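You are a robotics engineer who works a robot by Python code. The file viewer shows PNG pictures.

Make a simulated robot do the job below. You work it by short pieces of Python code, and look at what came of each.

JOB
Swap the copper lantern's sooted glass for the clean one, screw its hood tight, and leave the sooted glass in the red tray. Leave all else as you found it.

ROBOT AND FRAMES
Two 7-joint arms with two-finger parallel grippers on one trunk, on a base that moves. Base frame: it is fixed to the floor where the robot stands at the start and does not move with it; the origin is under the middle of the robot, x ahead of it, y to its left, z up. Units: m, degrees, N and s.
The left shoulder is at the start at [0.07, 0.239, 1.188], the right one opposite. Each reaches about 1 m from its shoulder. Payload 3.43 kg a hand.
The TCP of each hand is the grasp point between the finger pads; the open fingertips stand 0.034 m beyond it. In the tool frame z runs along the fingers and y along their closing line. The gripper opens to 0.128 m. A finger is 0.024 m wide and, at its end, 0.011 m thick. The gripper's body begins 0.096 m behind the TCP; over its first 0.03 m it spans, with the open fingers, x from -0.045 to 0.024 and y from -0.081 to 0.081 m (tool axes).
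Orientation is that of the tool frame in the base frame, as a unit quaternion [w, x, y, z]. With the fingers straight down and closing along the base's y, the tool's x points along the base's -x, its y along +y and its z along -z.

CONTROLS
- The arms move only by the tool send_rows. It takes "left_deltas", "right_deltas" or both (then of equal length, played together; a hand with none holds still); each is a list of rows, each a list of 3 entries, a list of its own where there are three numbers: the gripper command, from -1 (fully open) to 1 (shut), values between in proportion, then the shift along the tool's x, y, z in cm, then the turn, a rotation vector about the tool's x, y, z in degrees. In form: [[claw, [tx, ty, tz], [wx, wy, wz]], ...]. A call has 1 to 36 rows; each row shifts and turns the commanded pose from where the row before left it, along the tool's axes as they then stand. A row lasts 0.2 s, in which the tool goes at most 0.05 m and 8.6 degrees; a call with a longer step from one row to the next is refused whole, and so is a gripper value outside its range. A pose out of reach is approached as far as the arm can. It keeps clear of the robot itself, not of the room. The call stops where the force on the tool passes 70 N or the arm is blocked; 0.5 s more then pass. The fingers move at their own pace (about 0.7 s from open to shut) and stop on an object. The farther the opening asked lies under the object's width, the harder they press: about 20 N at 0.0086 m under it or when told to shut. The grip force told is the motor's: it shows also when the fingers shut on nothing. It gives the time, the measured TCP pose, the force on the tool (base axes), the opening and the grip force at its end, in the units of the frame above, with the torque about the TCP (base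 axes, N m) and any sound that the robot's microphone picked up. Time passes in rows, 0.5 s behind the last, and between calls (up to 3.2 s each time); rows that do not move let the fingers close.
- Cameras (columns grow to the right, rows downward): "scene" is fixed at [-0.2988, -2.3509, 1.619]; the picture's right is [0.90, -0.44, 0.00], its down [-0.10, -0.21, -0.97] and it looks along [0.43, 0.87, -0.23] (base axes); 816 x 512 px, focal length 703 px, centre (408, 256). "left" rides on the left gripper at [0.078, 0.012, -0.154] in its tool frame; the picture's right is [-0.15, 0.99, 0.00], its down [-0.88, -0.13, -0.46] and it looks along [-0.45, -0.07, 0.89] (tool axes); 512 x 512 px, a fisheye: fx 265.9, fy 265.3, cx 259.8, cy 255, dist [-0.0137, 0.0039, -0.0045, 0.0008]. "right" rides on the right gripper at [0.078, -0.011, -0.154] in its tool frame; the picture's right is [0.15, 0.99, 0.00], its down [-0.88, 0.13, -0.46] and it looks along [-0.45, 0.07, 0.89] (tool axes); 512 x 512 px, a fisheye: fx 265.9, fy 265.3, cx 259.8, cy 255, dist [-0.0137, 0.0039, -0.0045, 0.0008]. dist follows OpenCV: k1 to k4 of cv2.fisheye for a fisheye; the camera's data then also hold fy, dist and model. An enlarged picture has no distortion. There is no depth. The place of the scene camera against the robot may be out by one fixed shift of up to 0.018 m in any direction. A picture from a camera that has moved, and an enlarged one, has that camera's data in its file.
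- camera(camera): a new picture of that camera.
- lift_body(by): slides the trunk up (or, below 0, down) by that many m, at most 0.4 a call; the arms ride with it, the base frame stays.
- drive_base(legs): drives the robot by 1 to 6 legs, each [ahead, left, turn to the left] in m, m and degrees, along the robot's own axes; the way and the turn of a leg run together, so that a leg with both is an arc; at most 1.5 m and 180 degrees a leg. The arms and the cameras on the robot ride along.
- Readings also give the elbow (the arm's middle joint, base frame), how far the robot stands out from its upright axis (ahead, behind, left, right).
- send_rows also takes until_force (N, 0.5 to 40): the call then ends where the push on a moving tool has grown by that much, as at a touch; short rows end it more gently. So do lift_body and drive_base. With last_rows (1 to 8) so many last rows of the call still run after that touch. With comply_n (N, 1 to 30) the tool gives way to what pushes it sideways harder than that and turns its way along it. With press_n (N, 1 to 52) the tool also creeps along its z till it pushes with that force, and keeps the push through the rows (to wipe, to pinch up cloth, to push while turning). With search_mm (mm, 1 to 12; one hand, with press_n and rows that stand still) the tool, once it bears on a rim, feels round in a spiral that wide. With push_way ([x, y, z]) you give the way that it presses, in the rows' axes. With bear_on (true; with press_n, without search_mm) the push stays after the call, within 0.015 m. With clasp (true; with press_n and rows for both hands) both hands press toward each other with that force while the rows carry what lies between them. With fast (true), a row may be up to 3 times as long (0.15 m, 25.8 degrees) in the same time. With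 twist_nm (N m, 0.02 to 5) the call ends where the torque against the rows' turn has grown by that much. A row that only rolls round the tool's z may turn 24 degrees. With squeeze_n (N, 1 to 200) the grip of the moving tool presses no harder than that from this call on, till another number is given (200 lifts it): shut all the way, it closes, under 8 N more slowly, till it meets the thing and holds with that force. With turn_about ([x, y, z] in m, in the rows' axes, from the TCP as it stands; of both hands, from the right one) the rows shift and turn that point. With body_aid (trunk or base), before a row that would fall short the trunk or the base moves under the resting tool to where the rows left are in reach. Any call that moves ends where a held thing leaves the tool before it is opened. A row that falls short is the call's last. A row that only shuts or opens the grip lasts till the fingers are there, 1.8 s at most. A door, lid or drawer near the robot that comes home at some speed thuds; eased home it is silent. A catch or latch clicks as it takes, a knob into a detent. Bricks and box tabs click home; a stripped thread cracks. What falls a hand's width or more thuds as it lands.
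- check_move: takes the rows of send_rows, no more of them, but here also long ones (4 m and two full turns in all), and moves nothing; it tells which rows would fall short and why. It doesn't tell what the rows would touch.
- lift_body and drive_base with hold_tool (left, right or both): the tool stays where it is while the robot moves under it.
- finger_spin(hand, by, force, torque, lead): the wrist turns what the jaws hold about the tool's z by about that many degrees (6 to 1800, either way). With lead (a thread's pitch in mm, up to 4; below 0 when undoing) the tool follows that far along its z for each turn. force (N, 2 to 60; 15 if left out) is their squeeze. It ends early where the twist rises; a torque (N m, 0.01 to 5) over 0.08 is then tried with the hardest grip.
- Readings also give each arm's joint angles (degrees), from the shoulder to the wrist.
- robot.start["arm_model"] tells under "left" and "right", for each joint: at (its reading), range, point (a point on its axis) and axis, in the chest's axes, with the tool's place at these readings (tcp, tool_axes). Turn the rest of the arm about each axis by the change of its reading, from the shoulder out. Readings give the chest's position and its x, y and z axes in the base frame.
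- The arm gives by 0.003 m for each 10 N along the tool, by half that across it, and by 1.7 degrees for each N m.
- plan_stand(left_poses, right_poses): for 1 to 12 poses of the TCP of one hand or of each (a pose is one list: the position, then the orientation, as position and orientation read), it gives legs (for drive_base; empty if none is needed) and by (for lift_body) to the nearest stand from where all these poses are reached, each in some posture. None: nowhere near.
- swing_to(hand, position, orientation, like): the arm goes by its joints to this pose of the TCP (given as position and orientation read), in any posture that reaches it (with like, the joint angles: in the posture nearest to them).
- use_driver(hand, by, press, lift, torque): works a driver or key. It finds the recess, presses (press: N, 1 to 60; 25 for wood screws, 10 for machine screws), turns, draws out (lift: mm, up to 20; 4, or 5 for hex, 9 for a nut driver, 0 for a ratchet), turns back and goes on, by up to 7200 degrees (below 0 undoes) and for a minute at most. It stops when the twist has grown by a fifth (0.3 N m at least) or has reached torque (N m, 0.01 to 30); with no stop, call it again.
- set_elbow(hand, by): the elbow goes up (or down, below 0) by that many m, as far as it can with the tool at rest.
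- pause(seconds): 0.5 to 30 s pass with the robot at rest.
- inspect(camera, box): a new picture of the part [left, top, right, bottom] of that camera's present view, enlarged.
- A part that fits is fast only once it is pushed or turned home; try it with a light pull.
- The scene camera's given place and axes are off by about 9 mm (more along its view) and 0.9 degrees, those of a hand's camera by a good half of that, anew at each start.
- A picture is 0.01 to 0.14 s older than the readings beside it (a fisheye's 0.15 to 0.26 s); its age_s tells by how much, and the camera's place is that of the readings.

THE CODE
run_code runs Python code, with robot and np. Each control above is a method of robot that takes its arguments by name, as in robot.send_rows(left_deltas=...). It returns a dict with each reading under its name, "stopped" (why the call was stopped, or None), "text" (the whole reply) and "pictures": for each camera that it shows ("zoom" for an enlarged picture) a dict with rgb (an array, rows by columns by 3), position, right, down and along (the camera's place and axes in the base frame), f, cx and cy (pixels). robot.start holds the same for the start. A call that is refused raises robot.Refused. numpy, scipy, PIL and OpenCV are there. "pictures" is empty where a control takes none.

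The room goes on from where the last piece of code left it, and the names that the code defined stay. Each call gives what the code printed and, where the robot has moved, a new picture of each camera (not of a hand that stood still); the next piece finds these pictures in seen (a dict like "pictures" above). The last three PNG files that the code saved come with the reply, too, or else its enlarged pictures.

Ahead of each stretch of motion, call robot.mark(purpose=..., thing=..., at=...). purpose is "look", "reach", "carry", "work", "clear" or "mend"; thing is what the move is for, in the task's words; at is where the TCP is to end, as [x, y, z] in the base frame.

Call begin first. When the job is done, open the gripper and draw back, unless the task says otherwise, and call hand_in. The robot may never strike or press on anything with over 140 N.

Request:
begin()

```text
The code runs in /workdir/runs/start0.
time_s: 0.0
left_position: [0.6768, 0.2166, 1.0825]
left_orientation: [0.0, 0.0, 1.0, -0.001]
left_wrist_force: [0.0, -0.1, 0.1]
left_ft_torque: [0.04, -0.02, 0.04]
left_width: 0.1279
left_grip_force: 0.0
left_joint angles: [96.2, 33.6, -79.2, 84.0, -86.4, 104.5, -128.7]
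left_elbow: [0.4426, 0.4493, 1.2345]
right_position: [0.4742, -0.2177, 1.1107]
right_orientation: [-0.001, 0.0, 1.0, 0.002]
right_wrist_force: [-0.1, -0.6, -1.4]
right_ft_torque: [0.0, 0.03, -0.03]
right_width: 0.128
right_grip_force: 0.0
right_joint angles: [88.8, 43.3, -59.2, 122.8, -73.7, 115.1, -97.0]
right_elbow: [0.4033, -0.5144, 1.1991]
trunk travel left (down, up): [-0.669, 0.271]
robot x, y, heading: [-0.0038, -0.0054, 0.2]
stands out: [0.731, 0.299, 0.53, 0.595]
chest position: [0.0059, -0.0005, 1.1887]
chest axes: [[1.0, 0.0, -0.0044], [0.0, 1.0, 0.0002], [0.0044, -0.0002, 1.0]]
at 0 s; pictures: scene, right, left
```

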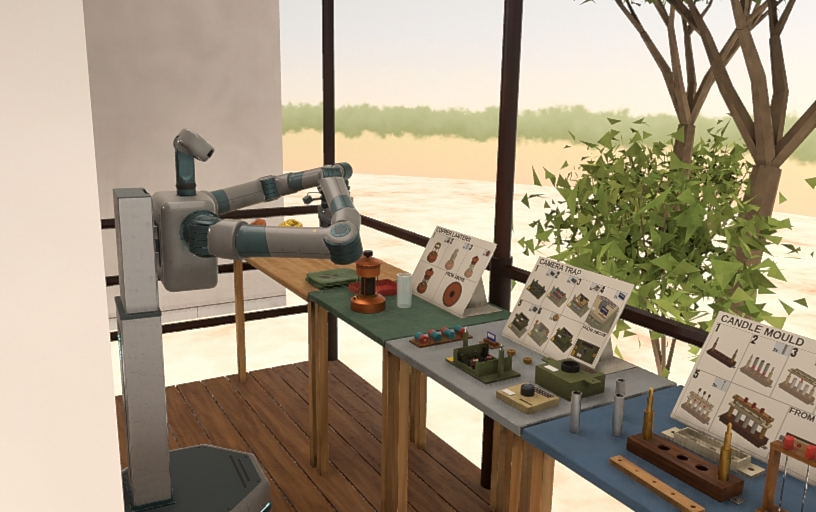

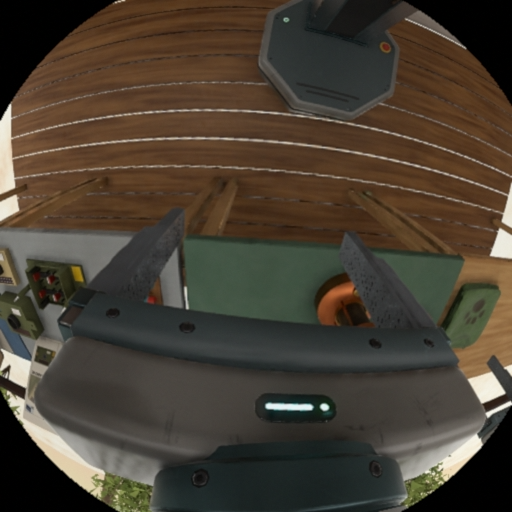

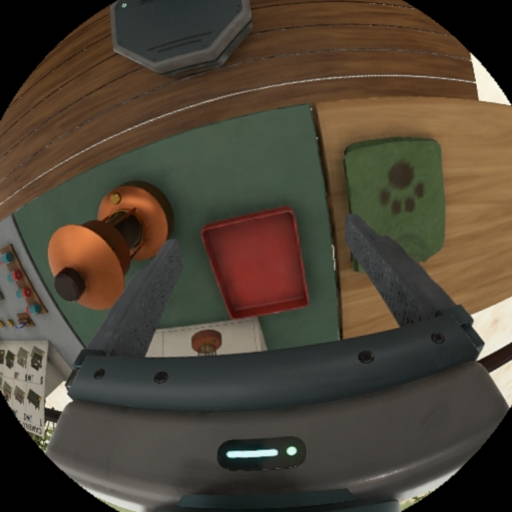

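```python
from PIL import Image
print(robot.start.keys())
for k,v in robot.start['pictures'].items():
    print(k,{a:b for a,b in v.items() if a!='rgb'})
r=robot.inspect(camera='scene',box=[405,215,505,325]); z1=r['pictures']['zoom']; Image.fromarray(z1['rgb']).save('a.png')
print({a:b for a,b in z1.items() if a!='rgb'}, z1['rgb'].shape)
r=robot.inspect(camera='scene',box=[330,235,430,325]); z2=r['pictures']['zoom']; Image.fromarray(z2['rgb']).save('b.png')
r=robot.inspect(camera='left',box=[30,160,200,330]); z3=r['pictures']['zoom']; Image.fromarray(z3['rgb']).save('c.png')
print(robot.start['arm_model'])
```

```text
dict_keys(['stopped', 'text', 'time_s', 'left_position', 'left_orientation', 'left_wrist_force', 'left_ft_torque', 'left_width', 'left_grip_force', 'left_joint angles', 'left_elbow', 'right_position', 'right_orientation', 'right_wrist_force', 'right_ft_torque', 'right_width', 'right_grip_force', 'right_joint angles', 'right_elbow', 'trunk travel left (down, up)', 'robot x, y, heading', 'stands out', 'chest position', 'chest axes', 'pictures', 'arm_model'])
scene {'position': array([-0.2988, -2.3509,  1.619 ]), 'right': array([ 0.8971, -0.4419,  0.    ]), 'down': array([-0.1017, -0.2065, -0.9732]), 'along': array([ 0.43  ,  0.873 , -0.2302]), 'f': 703.4, 'cx': 408.0, 'cy': 256.0, 'age_s': 0.035}
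right {'position': array([ 0.3974, -0.2301,  1.2666]), 'right': array([-0.1471,  0.9891,  0.0018]), 'down': array([0.8806, 0.1301, 0.4555]), 'along': array([ 0.4504,  0.0686, -0.8902]), 'f': 265.9, 'cx': 259.8, 'cy': 255.0, 'fy': 265.3, 'dist': array([-0.0137,  0.0039, -0.0045,  0.0008]), 'model': 'fisheye', 'age_s': 0.183}
left {'position': array([0.5991, 0.2284, 1.2366]), 'right': array([1.48e-01, 9.89e-01, 5.00e-04]), 'down': array([ 0.8806, -0.1321,  0.455 ]), 'along': array([ 0.4501, -0.0668, -0.8905]), 'f': 265.9, 'cx': 259.8, 'cy': 255.0, 'fy': 265.3, 'dist': array([-0.0137,  0.0039, -0.0045,  0.0008]), 'model': 'fisheye', 'age_s': 0.218}
{'position': array([-0.2988, -2.3509,  1.619 ]), 'right': array([ 0.8971, -0.4419,  0.    ]), 'down': array([-0.1017, -0.2065, -0.9732]), 'along': array([ 0.43  ,  0.873 , -0.2302]), 'f': 3273.8, 'cx': 189.2, 'cy': 190.8, 'age_s': 0.035} (512, 816, 3)
{'left': {'at': [96.2, 33.61, -79.23, 83.98, -86.43, 104.47, -128.72], 'range': [[-66.0, 170.0], [-23.0, 147.0], [-147.0, 147.0], [2.0, 144.0], [-164.0, 164.0], [-115.0, 115.0], [-172.0, 172.0]], 'point': [[0.0647, 0.1635, 0.0006], [0.0647, 0.2396, 0.0006], [0.1711, 0.3108, 0.0126], [0.4362, 0.4501, 0.0487], [0.5263, 0.3895, 0.0784], [0.6644, 0.2165, 0.1369], [0.6649, 0.2165, 0.0819]], 'axis': [[0.0, -1.0, 0.0002], [-0.1124, 0.0002, 0.9937], [-0.8276, -0.5535, -0.0935], [0.2132, -0.1558, -0.9645], [-0.6033, 0.7555, -0.2554], [0.7803, 0.6254, 0.0069], [-0.009, 0.0002, 1.0]], 'slides': [False, False, False, False, False, False, False], 'tcp': [0.6665, 0.2165, -0.0991], 'tool_axes': [[-1.0, 0.0002, -0.009], [0.0002, 1.0, -0.0002], [0.009, -0.0002, -1.0]]}, 'right': {'at': [88.77, 43.25, -59.25, 122.81, -73.67, 115.12, -97.04], 'range': [[-66.0, 170.0], [-23.0, 147.0], [-147.0, 147.0],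 [2.0, 144.0], [-164.0, 164.0], [-115.0, 115.0], [-172.0, 172.0]], 'point': [[0.0647, -0.1631, 0.0007], [0.0647, -0.2392, 0.0007], [0.1583, -0.3273, -0.0009], [0.3962, -0.5124, 0.0118], [0.4384, -0.4234, 0.0664], [0.463, -0.218, 0.1643], [0.4634, -0.2178, 0.1093]], 'axis': [[0.0, -1.0, 0.0002], [-0.0171, -0.0002, -0.9999], [0.7282, -0.6852, -0.0123], [-0.3356, -0.3723, 0.8653], [0.1075, 0.8974, 0.4278], [-0.9925, 0.1224, -0.0073], [0.0077, 0.0027, -1.0]], 'slides': [False, False, False, False, False, False, False], 'tcp': [0.4648, -0.2174, -0.0717], 'tool_axes': [[-1.0, -0.0002, -0.0077], [-0.0003, 1.0, 0.0027], [0.0077, 0.0027, -1.0]]}}
at 0 s; pictures: a.png, b.png, c.png
```

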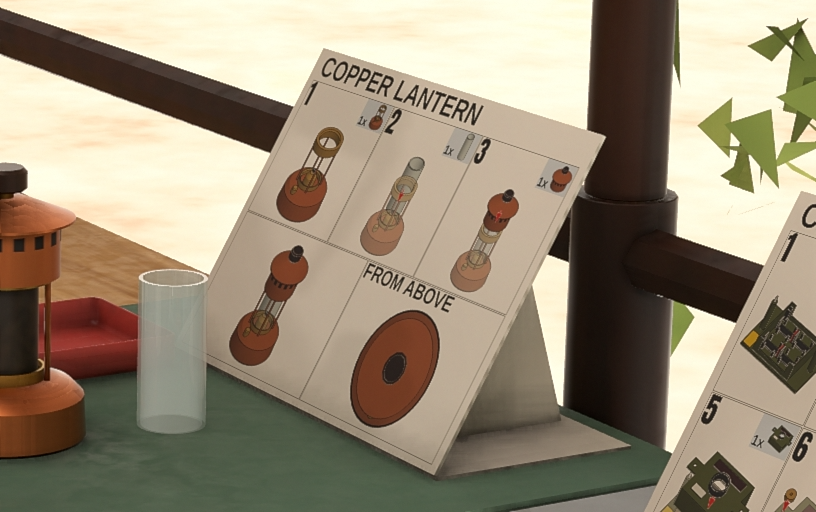

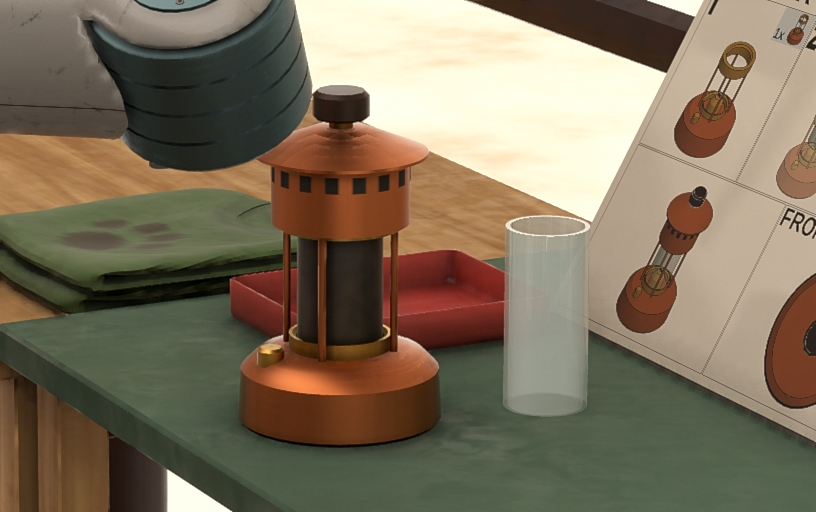

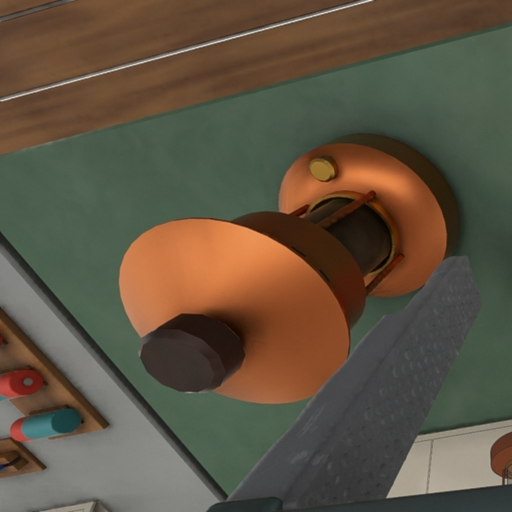

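```python
def zoom(cam,box,name,scale=1):
    r=robot.inspect(camera=cam,box=box); z=r['pictures']['zoom']
    im=Image.fromarray(z['rgb'])
    if scale!=1: im=im.resize((int(im.width*scale),int(im.height*scale)),Image.LANCZOS)
    im.save(name); return z
za=zoom('scene',[420,226,470,276],'a.png',1.5)
zb=zoom('scene',[447,236,492,281],'b.png',1.5)
zc=zoom('scene',[412,260,462,310],'c.png',1.5)
print({a:b for a,b in z3.items() if a!='rgb'})
```

```text
{'position': array([0.5991, 0.2284, 1.2366]), 'right': array([1.48e-01, 9.89e-01, 5.00e-04]), 'down': array([ 0.8806, -0.1321,  0.455 ]), 'along': array([ 0.4501, -0.0668, -0.8905]), 'f': 485.8, 'cx': 623.0, 'cy': 286.0, 'age_s': 0.218}
at 0 s; pictures: a.png, b.png, c.png
```

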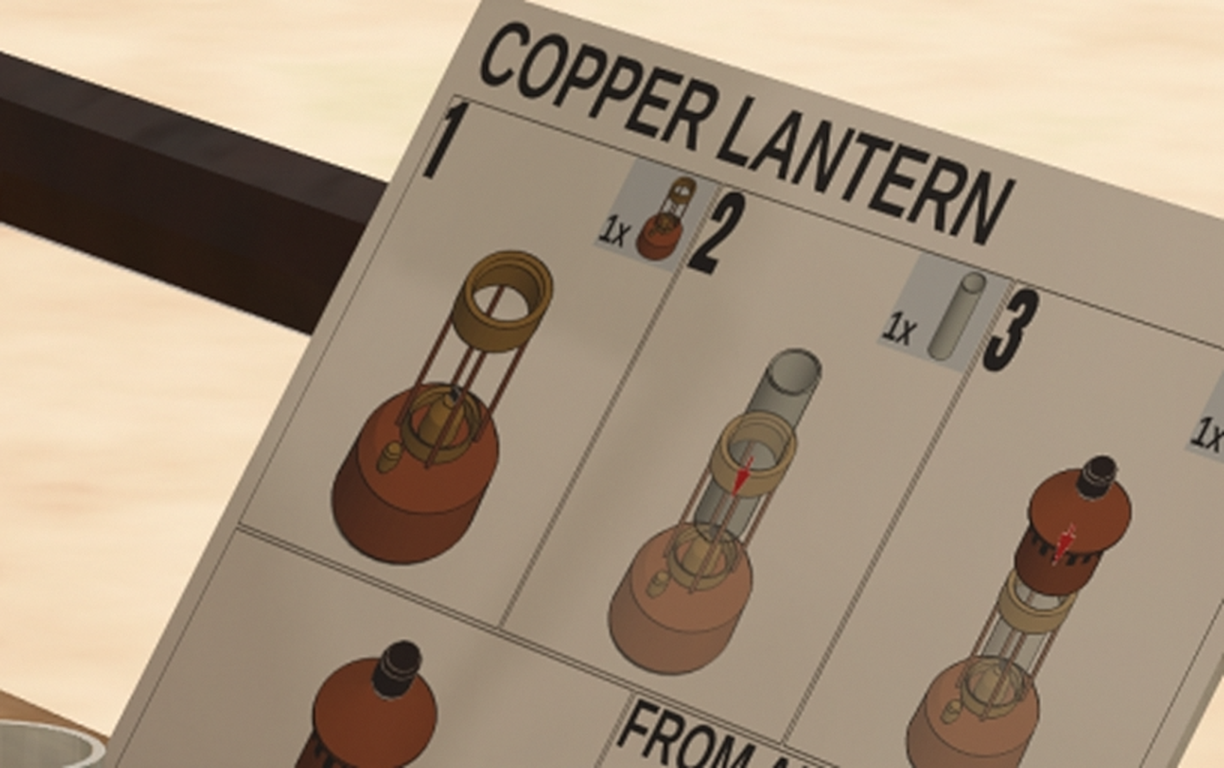

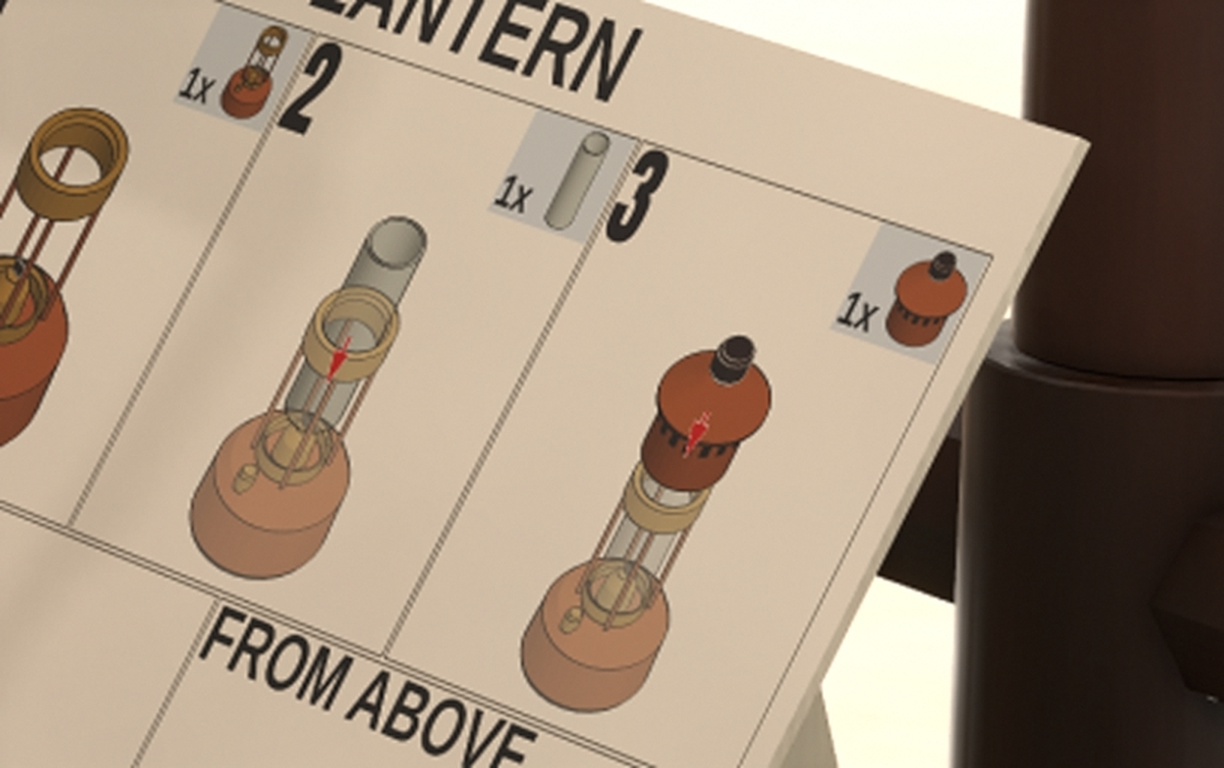

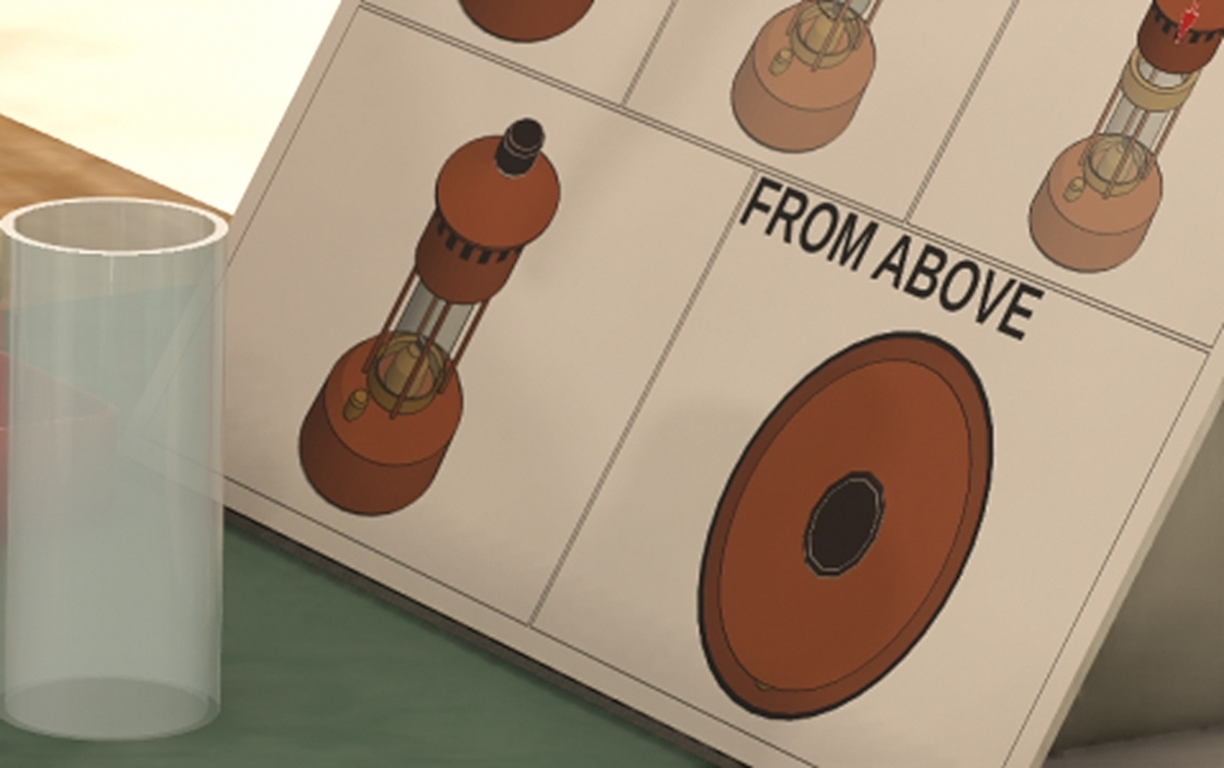

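```python
import cv2
from scipy.spatial.transform import Rotation as Rot, Slerp
from scipy.optimize import least_squares
np.set_printoptions(precision=4,suppress=True,linewidth=160)
def camR(p): 
    M=np.stack([p['right'],p['down'],p['along']],1).astype(float)
    u,s,vt=np.linalg.svd(M); return u@vt
def ray(p,u,v):
    if p.get('model')=='fisheye':
        K=np.array([[p['f'],0,p['cx']],[0,p['fy'],p['cy']],[0,0,1.]])
        x=cv2.fisheye.undistortPoints(np.array([[[u,v]]],float),K,np.array(p['dist'],float))[0,0]
    else: x=[(u-p['cx'])/p['f'],(v-p['cy'])/p['f']]
    d=camR(p)@np.array([x[0],x[1],1]); return np.array(p['position'],float),d/np.linalg.norm(d)
def proj(p,P):
    P=np.atleast_2d(P); c=(P-p['position'])@camR(p)
    if p.get('model')=='fisheye':
        r=np.hypot(c[:,0],c[:,1]); th=np.arctan2(r,c[:,2]); k=p['dist']
        td=th*(1+k[0]*th**2+k[1]*th**4+k[2]*th**6+k[3]*th**8)
        return np.stack([p['f']*td*c[:,0]/r+p['cx'],p['fy']*td*c[:,1]/r+p['cy']],1)
    return np.stack([p['f']*c[:,0]/c[:,2]+p['cx'],p['f']*c[:,1]/c[:,2]+p['cy']],1)
def tri(*obs):
    A=np.zeros((3,3));b=np.zeros(3);rs=[ray(*o) for o in obs]
    for o,d in rs:
        M=np.eye(3)-np.outer(d,d);A+=M;b+=M@o
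    P=np.linalg.solve(A,b)
    return P,[round(float(np.linalg.norm(np.cross(P-o,d))),4) for o,d in rs]
def onz(p,u,v,z):
    o,d=ray(p,u,v); return o+d*(z-o[2])/d[2]
S=robot.start['pictures']
print('knob',tri((z2,341,91),(z3,178,358)))
print('cap',tri((z2,270,348),(z3,321,169)))
zr=zoom('right',[280,230,420,370],'a.png',2)
zl=zoom('left',[180,180,340,340],'b.png',2)
zs=zoom('scene',[295,240,525,380],'c.png',2)
```

```text
knob (array([ 0.6985, -0.0029,  1.0398]), [0.0063, 0.0063])
cap (array([ 0.6459, -0.0059,  0.871 ]), [0.0068, 0.0068])
at 0 s; pictures: a.png, b.png, c.png
```

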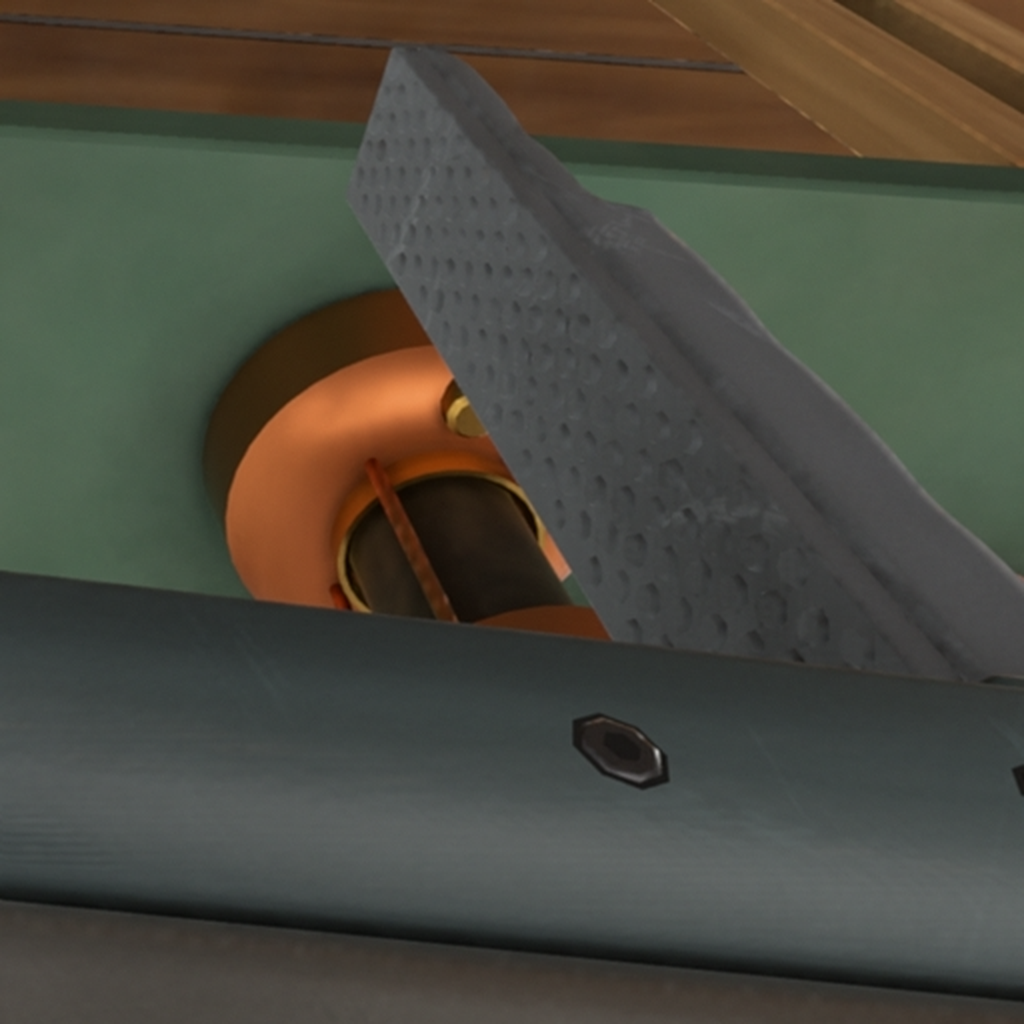

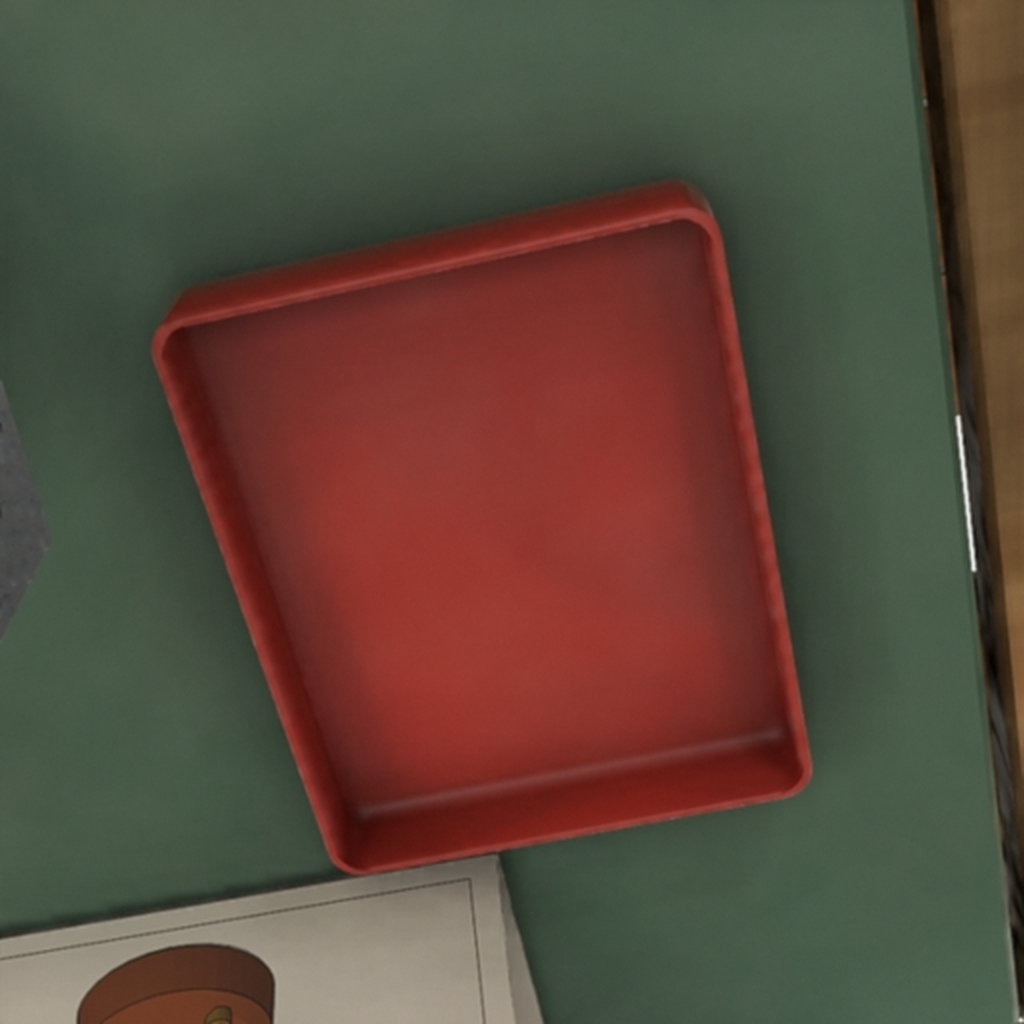

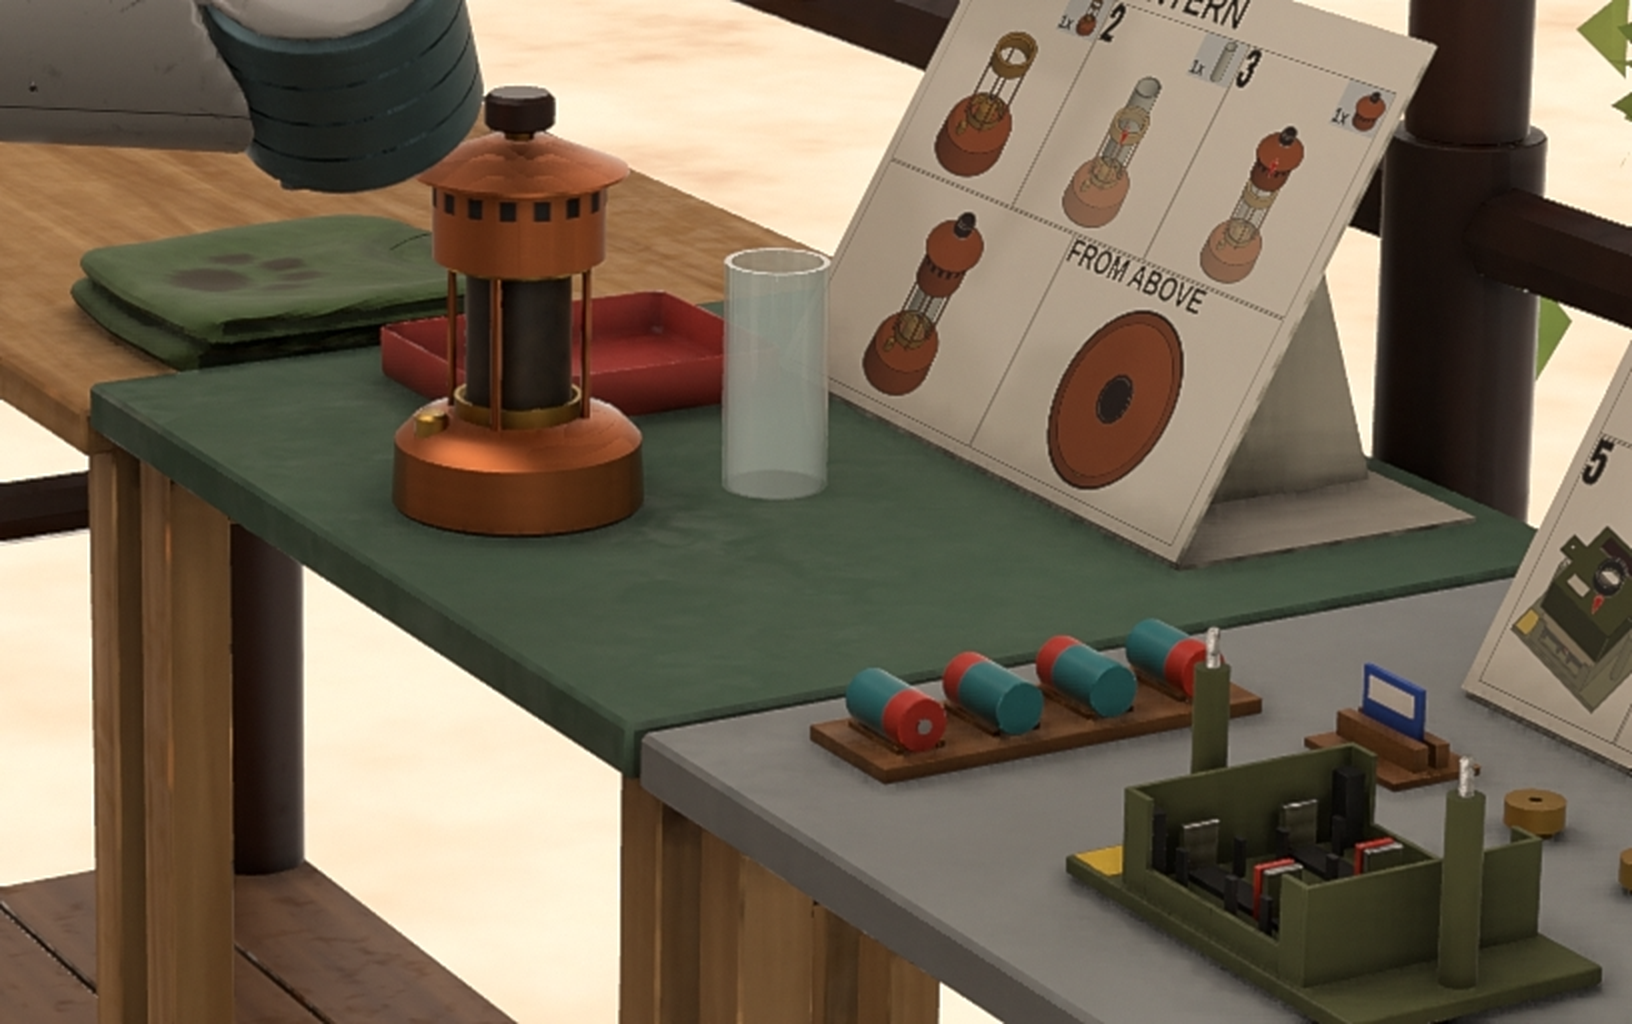

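```python
q1=zoom('left',[270,70,360,160],'t1.png')
q2=zoom('left',[0,170,90,260],'t2.png')
q3=zoom('right',[415,215,505,305],'t3.png')
q4=zoom('right',[145,195,235,285],'t4.png')
im=np.vstack([np.hstack([q1['rgb'],q2['rgb']]),np.hstack([q3['rgb'],q4['rgb']])]); Image.fromarray(im).save('a.png')
zs2=zoom('scene',[340,245,420,320],'b.png',2)
Image.fromarray(im).save('a.png')
print({a:b for a,b in zs2.items() if a!='rgb'})
```

```text
{'position': array([-0.2988, -2.3509,  1.619 ]), 'right': array([ 0.8971, -0.4419,  0.    ]), 'down': array([-0.1017, -0.2065, -0.9732]), 'along': array([ 0.43  ,  0.873 , -0.2302]), 'f': 4801.6, 'cx': 599.1, 'cy': 75.1, 'age_s': 0.035}
at 0 s; pictures: t4.png, b.png, a.png
```

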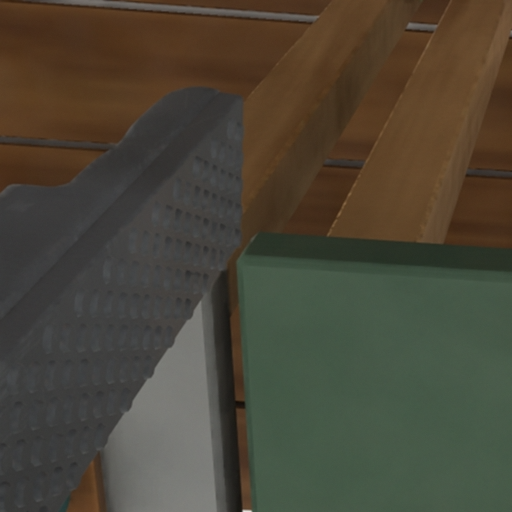

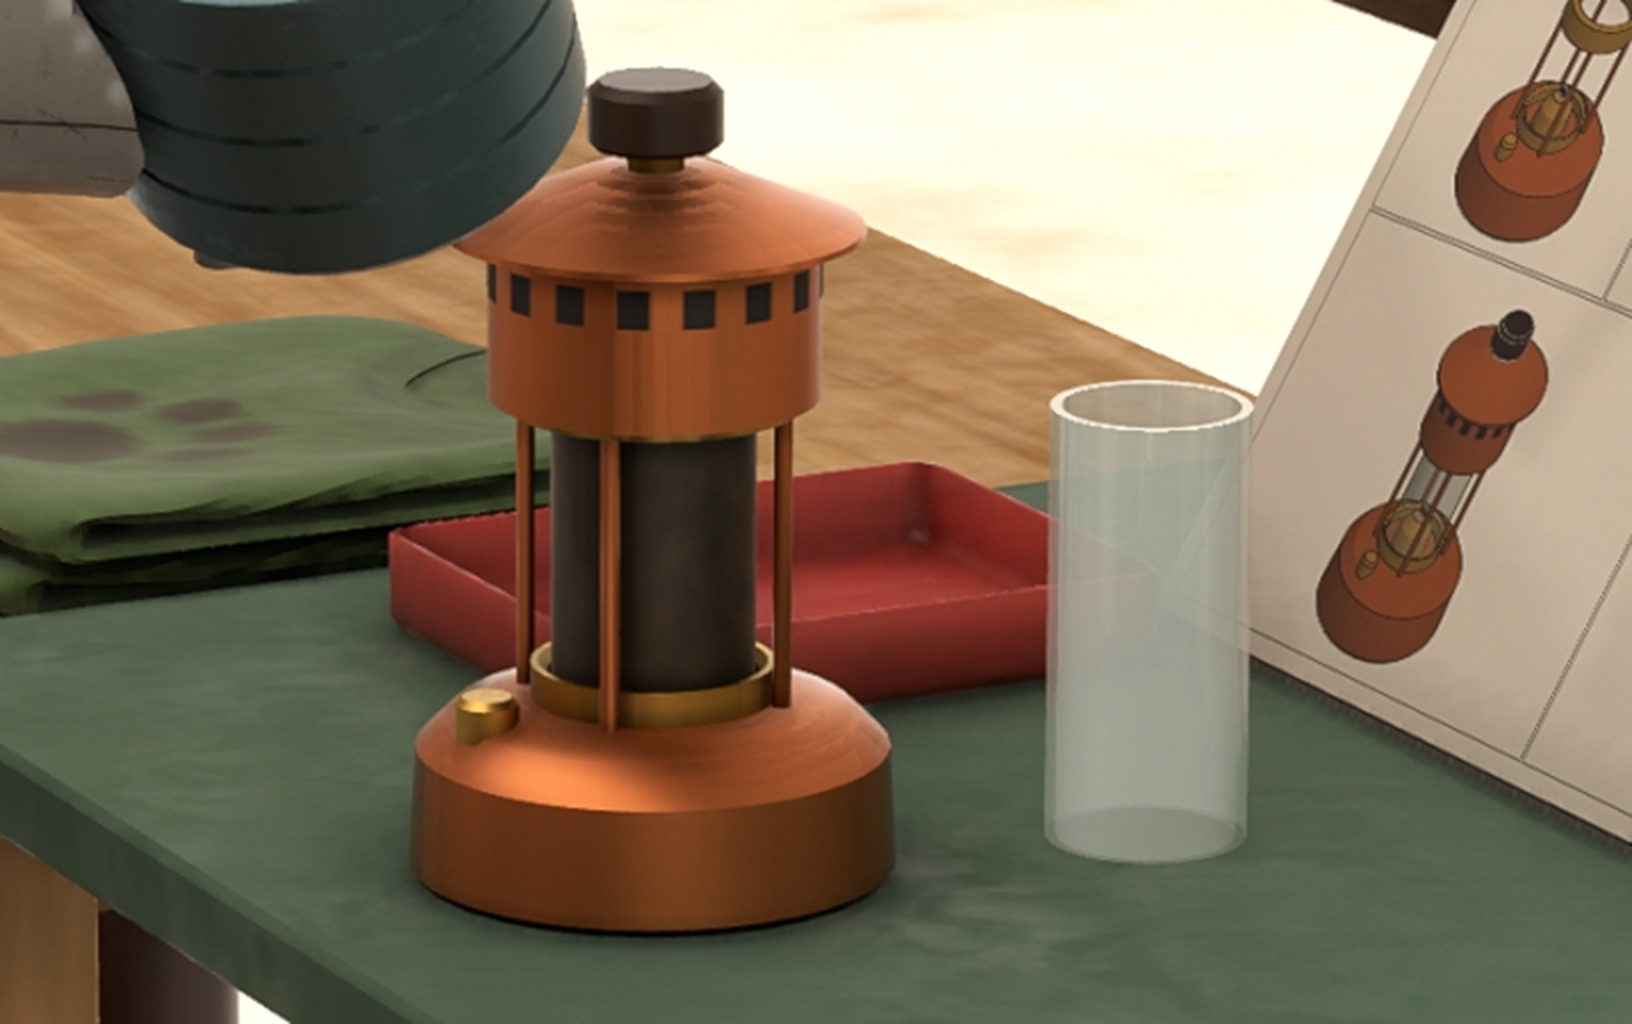

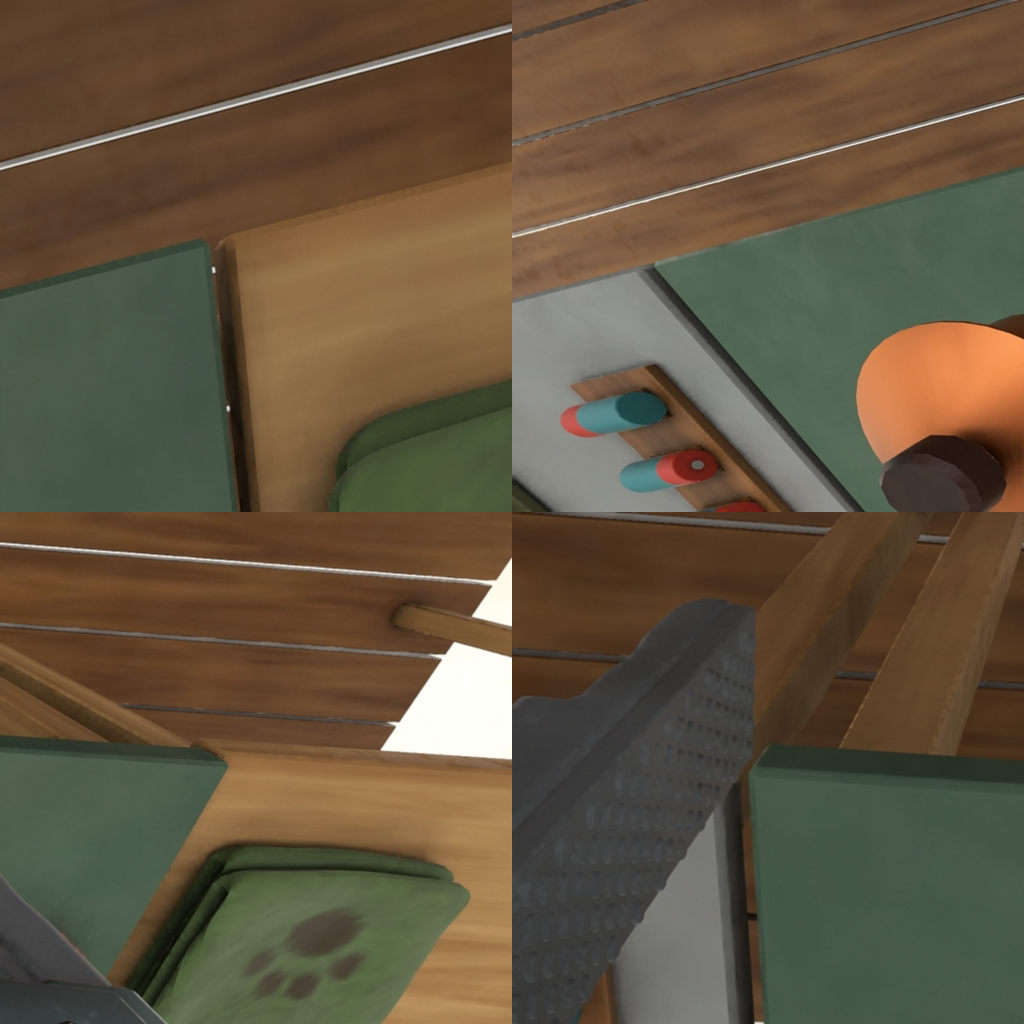

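```python
obs={'cap':[('s',zs2,487/2,698/2),('l',z3,321,169),('r',zr,468/2,417/2)],
 'knob':[('s',zs2,656/2,80/2),('l',z3,178,358)],
 'FL':[('s',zs,97/2,386/2),('l',q1,202,247),('r',q3,224,766-512)],
 'FR':[('s',zs,632/2,727/2),('l',q2,656-512,266),('r',q4,245,268)],
 'trayNL':[('s',zs2,392/2,531/2),('l',zl,705/2,218/2)],
 'trayFL':[('s',zs2,920/2,463/2),('l',zl,803/2,788/2)],
 'trayFR':[('s',zs2,1152/2,568/2),('l',zl,342/2,868/2)],
}
for k,o in obs.items():
    print(k,tri(*[x[1:] for x in o]), tri(*[x[1:] for x in o if x[0]!='s']) if len(o)==3 else '')
def adj(p,e):
    q=dict(p); M=camR(p); q['position']=np.array(p['position'])+M@e[:3]; M=M@Rot.from_rotvec(e[3:6]).as_matrix()
    q['right'],q['down'],q['along']=M.T; return q
names=list(obs)
sig={'s':[.011]*3+[np.radians(.55)]*3,'l':[.003]*3+[np.radians(.3)]*3,'r':[.003]*3+[np.radians(.3)]*3}
def res(x):
    E={'s':x[:6],'l':x[6:12],'r':x[12:18]};r=[]
    for c in E: r+=list(E[c]/sig[c])
    for i,k in enumerate(names):
        P=x[18+3*i:21+3*i]
        for c,p,u,v in obs[k]: r+=list((proj(adj(p,E[c]),P)[0]-[u,v])/1.5)
    z=lambda k:x[20+3*names.index(k)]
    r+=[(z('FL')-z('FR'))/.0005,(z('trayNL')-z('trayFL'))/.0005,(z('trayFR')-z('trayFL'))/.0005]
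    return np.array(r)
x0=np.r_[np.zeros(18),np.concatenate([tri(*[x[1:] for x in obs[k]])[0] for k in names])]
sol=least_squares(res,x0,x_scale=.01); x=sol.x
print(sol.cost, x[:18].reshape(3,6))
for i,k in enumerate(names): print(k,x[18+3*i:21+3*i])
Es,El,Er=x[:6],x[6:12],x[12:18]
zt=x[20+3*names.index('FL')]; K=x[21:24]
A=adj(zs2,Es)
def onvert(p,u,v,C):
    o,d=ray(p,u,v); n=np.array([C[0]-o[0],C[1]-o[1],0]); n/=np.linalg.norm(n)
    P=o+d*((np.r_[C[:2],0]-o)@n)/(d@n); return (P-np.r_[C[:2],0])@np.array([n[1],-n[0],0]),P[2]
for n,(u,v) in dict(knobL=(588,120),knobR=(724,120),knobBot=(724,146),brimR=(867,232),skirtL=(490,398),skirtR=(820,398),glL=(552,550),glR=(757,550),baseTopL=(415,750),baseTopR=(891,750),baseBotL=(412,868),baseBotR=(895,868),seatR=(775,660),rodR=(783,550),rodL=(524,550)).items():
    print(n,np.round(onvert(A,u/2,v/2,K),4))
G=onz(A,1146/2,834/2,zt);print('glass',G,onvert(A,1151/2,405/2,G),onvert(A,1050/2,405/2,G),onvert(A,1253/2,405/2,G),onvert(A,1241/2,405/2,G))
print('base',onz(A,653/2,874/2,zt))
print('trayNR',onz(adj(zl,El),160/2,330/2,x[20+3*names.index('trayNL')]))
B=adj(zs,Es)
c1=onz(B,1180/2,567/2,zt);print('card',c1,onz(adj(zl,El),497/2,855/2,zt),onz(B,1473/2,518/2,zt))
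```

```text
cap (array([ 0.6477, -0.0052,  0.8725]), [0.0081, 0.0049, 0.0034]) (array([ 0.651 , -0.0058,  0.8753]), [0.0009, 0.0009])
knob (array([ 0.6986, -0.0028,  1.0401]), [0.0061, 0.0061]) 
FL (array([0.565 , 0.3099, 0.8116]), [0.0058, 0.0019, 0.0039]) (array([0.5677, 0.3086, 0.8123]), [0.001, 0.001])
FR (array([ 0.6104, -0.3438,  0.82  ]), [0.0114, 0.009, 0.0058]) (array([ 0.6122, -0.3385,  0.8316]), [0.0027, 0.0027])
trayNL (array([0.7243, 0.2614, 0.842 ]), [0.0073, 0.0073]) 
trayFL (array([0.906 , 0.2736, 0.8426]), [0.0099, 0.0099]) 
trayFR (array([0.9149, 0.1287, 0.8445]), [0.0094, 0.0094]) 
11.598758670973934 [[ 0.0007  0.0048  0.0027  0.006   0.0023 -0.0145]
 [-0.0001 -0.0002  0.0048  0.0054  0.009   0.0012]
 [ 0.0006  0.0004 -0.0051 -0.0013  0.0029  0.0025]]
cap [0.6523 0.0002 0.8748]
knob [0.7028 0.0042 1.0427]
FL [0.5677 0.3103 0.8192]
FR [ 0.6157 -0.3398  0.8194]
trayNL [0.7278 0.2623 0.8487]
trayFL [0.9088 0.2754 0.8487]
trayFR [0.9189 0.1326 0.8488]
knobL [-0.0177  1.0321]
knobR [0.0193 1.0322]
knobBot [0.0193 1.0249]
brimR [0.0585 1.0008]
skirtL [-0.0445  0.9539]
skirtR [0.0459 0.9539]
glL [-0.0276  0.9107]
glR [0.0288 0.9106]
baseTopL [-0.0654  0.8534]
baseTopR [0.0662 0.8532]
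baseBotL [-0.0664  0.8193]
baseBotR [0.0675 0.819 ]
seatR [0.0339 0.8791]
rodR [0.036  0.9106]
rodL [-0.0353  0.9107]
glass [ 0.8427 -0.0218  0.8192] (np.float64(-0.0002825340777408872), np.float64(0.9439861221772178)) (np.float64(-0.02842724262439914), np.float64(0.9435821952981094)) (np.float64(0.02814156672182245), np.float64(0.9443940588345965)) (np.float64(0.024797516693767785), np.float64(0.9443460657388721))
base [ 0.7008 -0.0014  0.8192]
trayNR [0.7372 0.1203 0.8487]
card [ 0.9713 -0.2358  0.8192] [0.9455 0.177  0.8192] [ 1.1582 -0.2254  0.8192]
at 0 s; pictures: none, as the robot has not moved
```

```python
def q2R(q): return Rot.from_quat([q[1],q[2],q[3],q[0]])
def R2q(R): q=R.as_quat(); return [float(q[3]),float(q[0]),float(q[1]),float(q[2])]
def Rdown(yaw=0): return Rot.from_euler('z',yaw,degrees=True)*Rot.from_matrix(np.diag([-1.,1,-1]))
def Rside(az,tilt=0):
    a,t=np.radians([az,tilt]); z=np.array([np.cos(a)*np.cos(t),np.sin(a)*np.cos(t),-np.sin(t)])
    x=np.array([np.cos(a)*np.sin(t),np.sin(a)*np.sin(t),np.cos(t)]); return Rot.from_matrix(np.stack([x,np.cross(z,x),z],1))
AM=robot.start['arm_model']
def fk(h,q):
    m=AM[h]; R=np.eye(3); t=np.zeros(3); pts=[]
    for i in range(7):
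        p=np.array(m['point'][i]); a=np.array(m['axis'][i]); a=a/np.linalg.norm(a)
        pts.append(R@p+t)
        Ri=Rot.from_rotvec(a*np.radians(q[i]-m['at'][i])).as_matrix()
        t=R@(p-Ri@p)+t; R=R@Ri
    return R@np.array(m['tcp'])+t, Rot.from_matrix(R@np.array(m['tool_axes']).T), np.array(pts)
def ik(h,P,R,chest,q0):
    lo,hi=np.array(AM[h]['range']).T
    q0=np.clip(q0,lo+.01,hi-.01)
    def f(q):
        p,r,_=fk(h,q); return np.r_[(p+chest-P)*1000,(r*R.inv()).as_rotvec()*300,(q-q0)*.01]
    s=least_squares(f,q0,bounds=(lo,hi)); return s.x,np.linalg.norm(s.fun[:6]),fk(h,s.x)[2]+chest
LP=[[.70,0,1.057],[.70,0,1.16],[.65,.19,.92],[.82,.2,.96],[.843,-.02,.96],[.843,-.02,1.15]]
for tilt in (0,15):
    r=robot.plan_stand(left_poses=[p+R2q(Rdown()) for p in LP],right_poses=[[.70,0,.915]+R2q(Rside(48,tilt)),[.62,-.09,.93]+R2q(Rside(48,tilt))])
    print(r['text'])
for dx,dz in ((.12,.08),(.15,.10),(.18,.10)):
    ch=np.array([.006+dx,0,1.1887+dz]); print(dx,dz)
    for p in LP:
        q,e,pts=ik('left',np.array(p),Rdown(),ch,np.array(AM['left']['at'])); print(' L',p,q.round(0),round(e,1),pts[3])
    for p in ([.61,-.1,.95],[.7,0,.915]):
      for tilt in (0,15):
        q,e,pts=ik('right',np.array(p),Rside(48,tilt),ch,np.array(AM['right']['at'])); print(' R',p,tilt,q.round(0),round(e,1),pts[3],pts[5])
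```

```text
legs: [[0.225, -0.075, 0.0]]
by: 0.0
legs: [[0.225, 0.0, 0.0]]
by: 0.1
0.12 0.08
 L [0.7, 0, 1.057] [  87.   16.  -83.   96.  -92.   97. -100.] 0.0 [0.6117 0.3243 1.255 ]
 L [0.7, 0, 1.16] [  96.   15.  -80.   93.  -83.  102. -100.] 0.0 [0.6096 0.318  1.3245]
 L [0.65, 0.19, 0.92] [  73.   42.  -87.  114. -104.   88. -108.] 0.0 [0.5185 0.501  1.1751]
 L [0.82, 0.2, 0.96] [  81.   31.  -86.   79.  -98.   88. -132.] 0.0 [0.5717 0.4292 1.2104]
 L [0.843, -0.02, 0.96] [  82.    3.  -87.   57.  -98.   88. -127.] 0.0 [0.6166 0.2307 1.2132]
 L [0.843, -0.02, 1.15] [  96.    2.  -82.   54.  -89.  101. -127.] 0.0 [0.6167 0.2234 1.3234]
 R [0.61, -0.1, 0.95] 0 [  8.  50. -50. 126. -56. -10. -87.] 0.0 [ 0.2562 -0.5495  0.9795] [ 0.4521 -0.2754  0.95  ]
 R [0.61, -0.1, 0.95] 15 [ 44.  58. -88. 133. -30. -30. -97.] 0.0 [ 0.3682 -0.5863  1.0887] [ 0.4575 -0.2694  1.0111]
 R [0.7, 0, 0.915] 0 [ 24.  34. -61. 109. -51. -12. -92.] 0.0 [ 0.3567 -0.4573  0.9385] [ 0.5421 -0.1754  0.915 ]
 R [0.7, 0, 0.915] 15 [   2.   -4.   -8.  116. -136.   60.  -43.] 0.0 [ 0.2382 -0.2043  0.8438] [ 0.5475 -0.1695  0.976 ]
0.15 0.1
 L [0.7, 0, 1.057] [ 85.  17. -83. 102. -93.  96. -95.] 0.0 [0.6395 0.3311 1.2594]
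 L [0.7, 0, 1.16] [ 95.  16. -80. 100. -83. 100. -95.] 0.0 [0.6392 0.3267 1.3331]
 L [0.65, 0.19, 0.92] [  71.   43.  -88.  119. -107.   87. -104.] 0.0 [0.538  0.5082 1.1805]
 L [0.82, 0.2, 0.96] [  78.   33.  -86.   86.  -99.   87. -127.] 0.0 [0.5901 0.4471 1.218 ]
 L [0.843, -0.02, 0.96] [  80.    6.  -88.   65.  -99.   87. -121.] 0.0 [0.6442 0.2527 1.2175]
 L [0.843, -0.02, 1.15] [  94.    6.  -82.   65.  -89.  100. -120.] 0.0 [0.6485 0.2506 1.3285]
 R [0.61, -0.1, 0.95] 0 [ -1.  47. -43. 126. -61.  -6. -88.] 0.0 [ 0.2385 -0.536   0.9791] [ 0.4521 -0.2754  0.95  ]
 R [0.61, -0.1, 0.95] 15 [ 36.  58. -85. 134. -34. -31. -98.] 0.0 [ 0.3714 -0.5874  1.0877] [ 0.4575 -0.2694  1.0111]
 R [0.7, 0, 0.915] 0 [ 17.  33. -58. 110. -55. -10. -93.] 0.0 [ 0.35   -0.4527  0.9396] [ 0.5421 -0.1754  0.915 ]
 R [0.7, 0, 0.915] 15 [  -3.   -5.   -7.  118. -135.   58.  -47.] 0.0 [ 0.2305 -0.1983  0.8618] [ 0.5475 -0.1695  0.976 ]
0.18 0.1
 L [0.7, 0, 1.057] [ 85.  17. -83. 108. -93.  96. -90.] 0.0 [0.6685 0.3349 1.2575]
 L [0.7, 0, 1.16] [ 95.  17. -80. 105. -82.  99. -90.] 0.0 [0.6679 0.3313 1.3362]
 L [0.65, 0.19, 0.92] [  69.   44.  -88.  124. -109.   88. -100.] 0.0 [0.5601 0.5154 1.1761]
 L [0.82, 0.2, 0.96] [  78.   36.  -86.   93. -100.   88. -123.] 0.0 [0.6097 0.4641 1.2159]
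 L [0.843, -0.02, 0.96] [  79.    9.  -87.   74. -100.   88. -115.] 0.0 [0.6723 0.2715 1.2129]
 L [0.843, -0.02, 1.15] [  94.    8.  -81.   74.  -88.  100. -114.] 0.0 [0.6778 0.269  1.3264]
 R [0.61, -0.1, 0.95] 0 [ -7.  47. -40. 129. -63.  -5. -89.] 0.0 [ 0.239  -0.5364  0.9792] [ 0.4521 -0.2754  0.95  ]
 R [0.61, -0.1, 0.95] 15 [ 31.  59. -84. 138. -37. -32. -99.] 0.0 [ 0.3823 -0.5916  1.0816] [ 0.4575 -0.2694  1.0111]
 R [0.7, 0, 0.915] 0 [ 14.  35. -58. 114. -55. -12. -95.] 0.0 [ 0.3599 -0.4595  0.937 ] [ 0.5421 -0.1754  0.915 ]
 R [0.7, 0, 0.915] 15 [  -7.   -6.   -7.  122. -135.   60.  -48.] 0.0 [ 0.2293 -0.1891  0.8632] [ 0.5475 -0.1695  0.976 ]
at 0 s; pictures: scene
```

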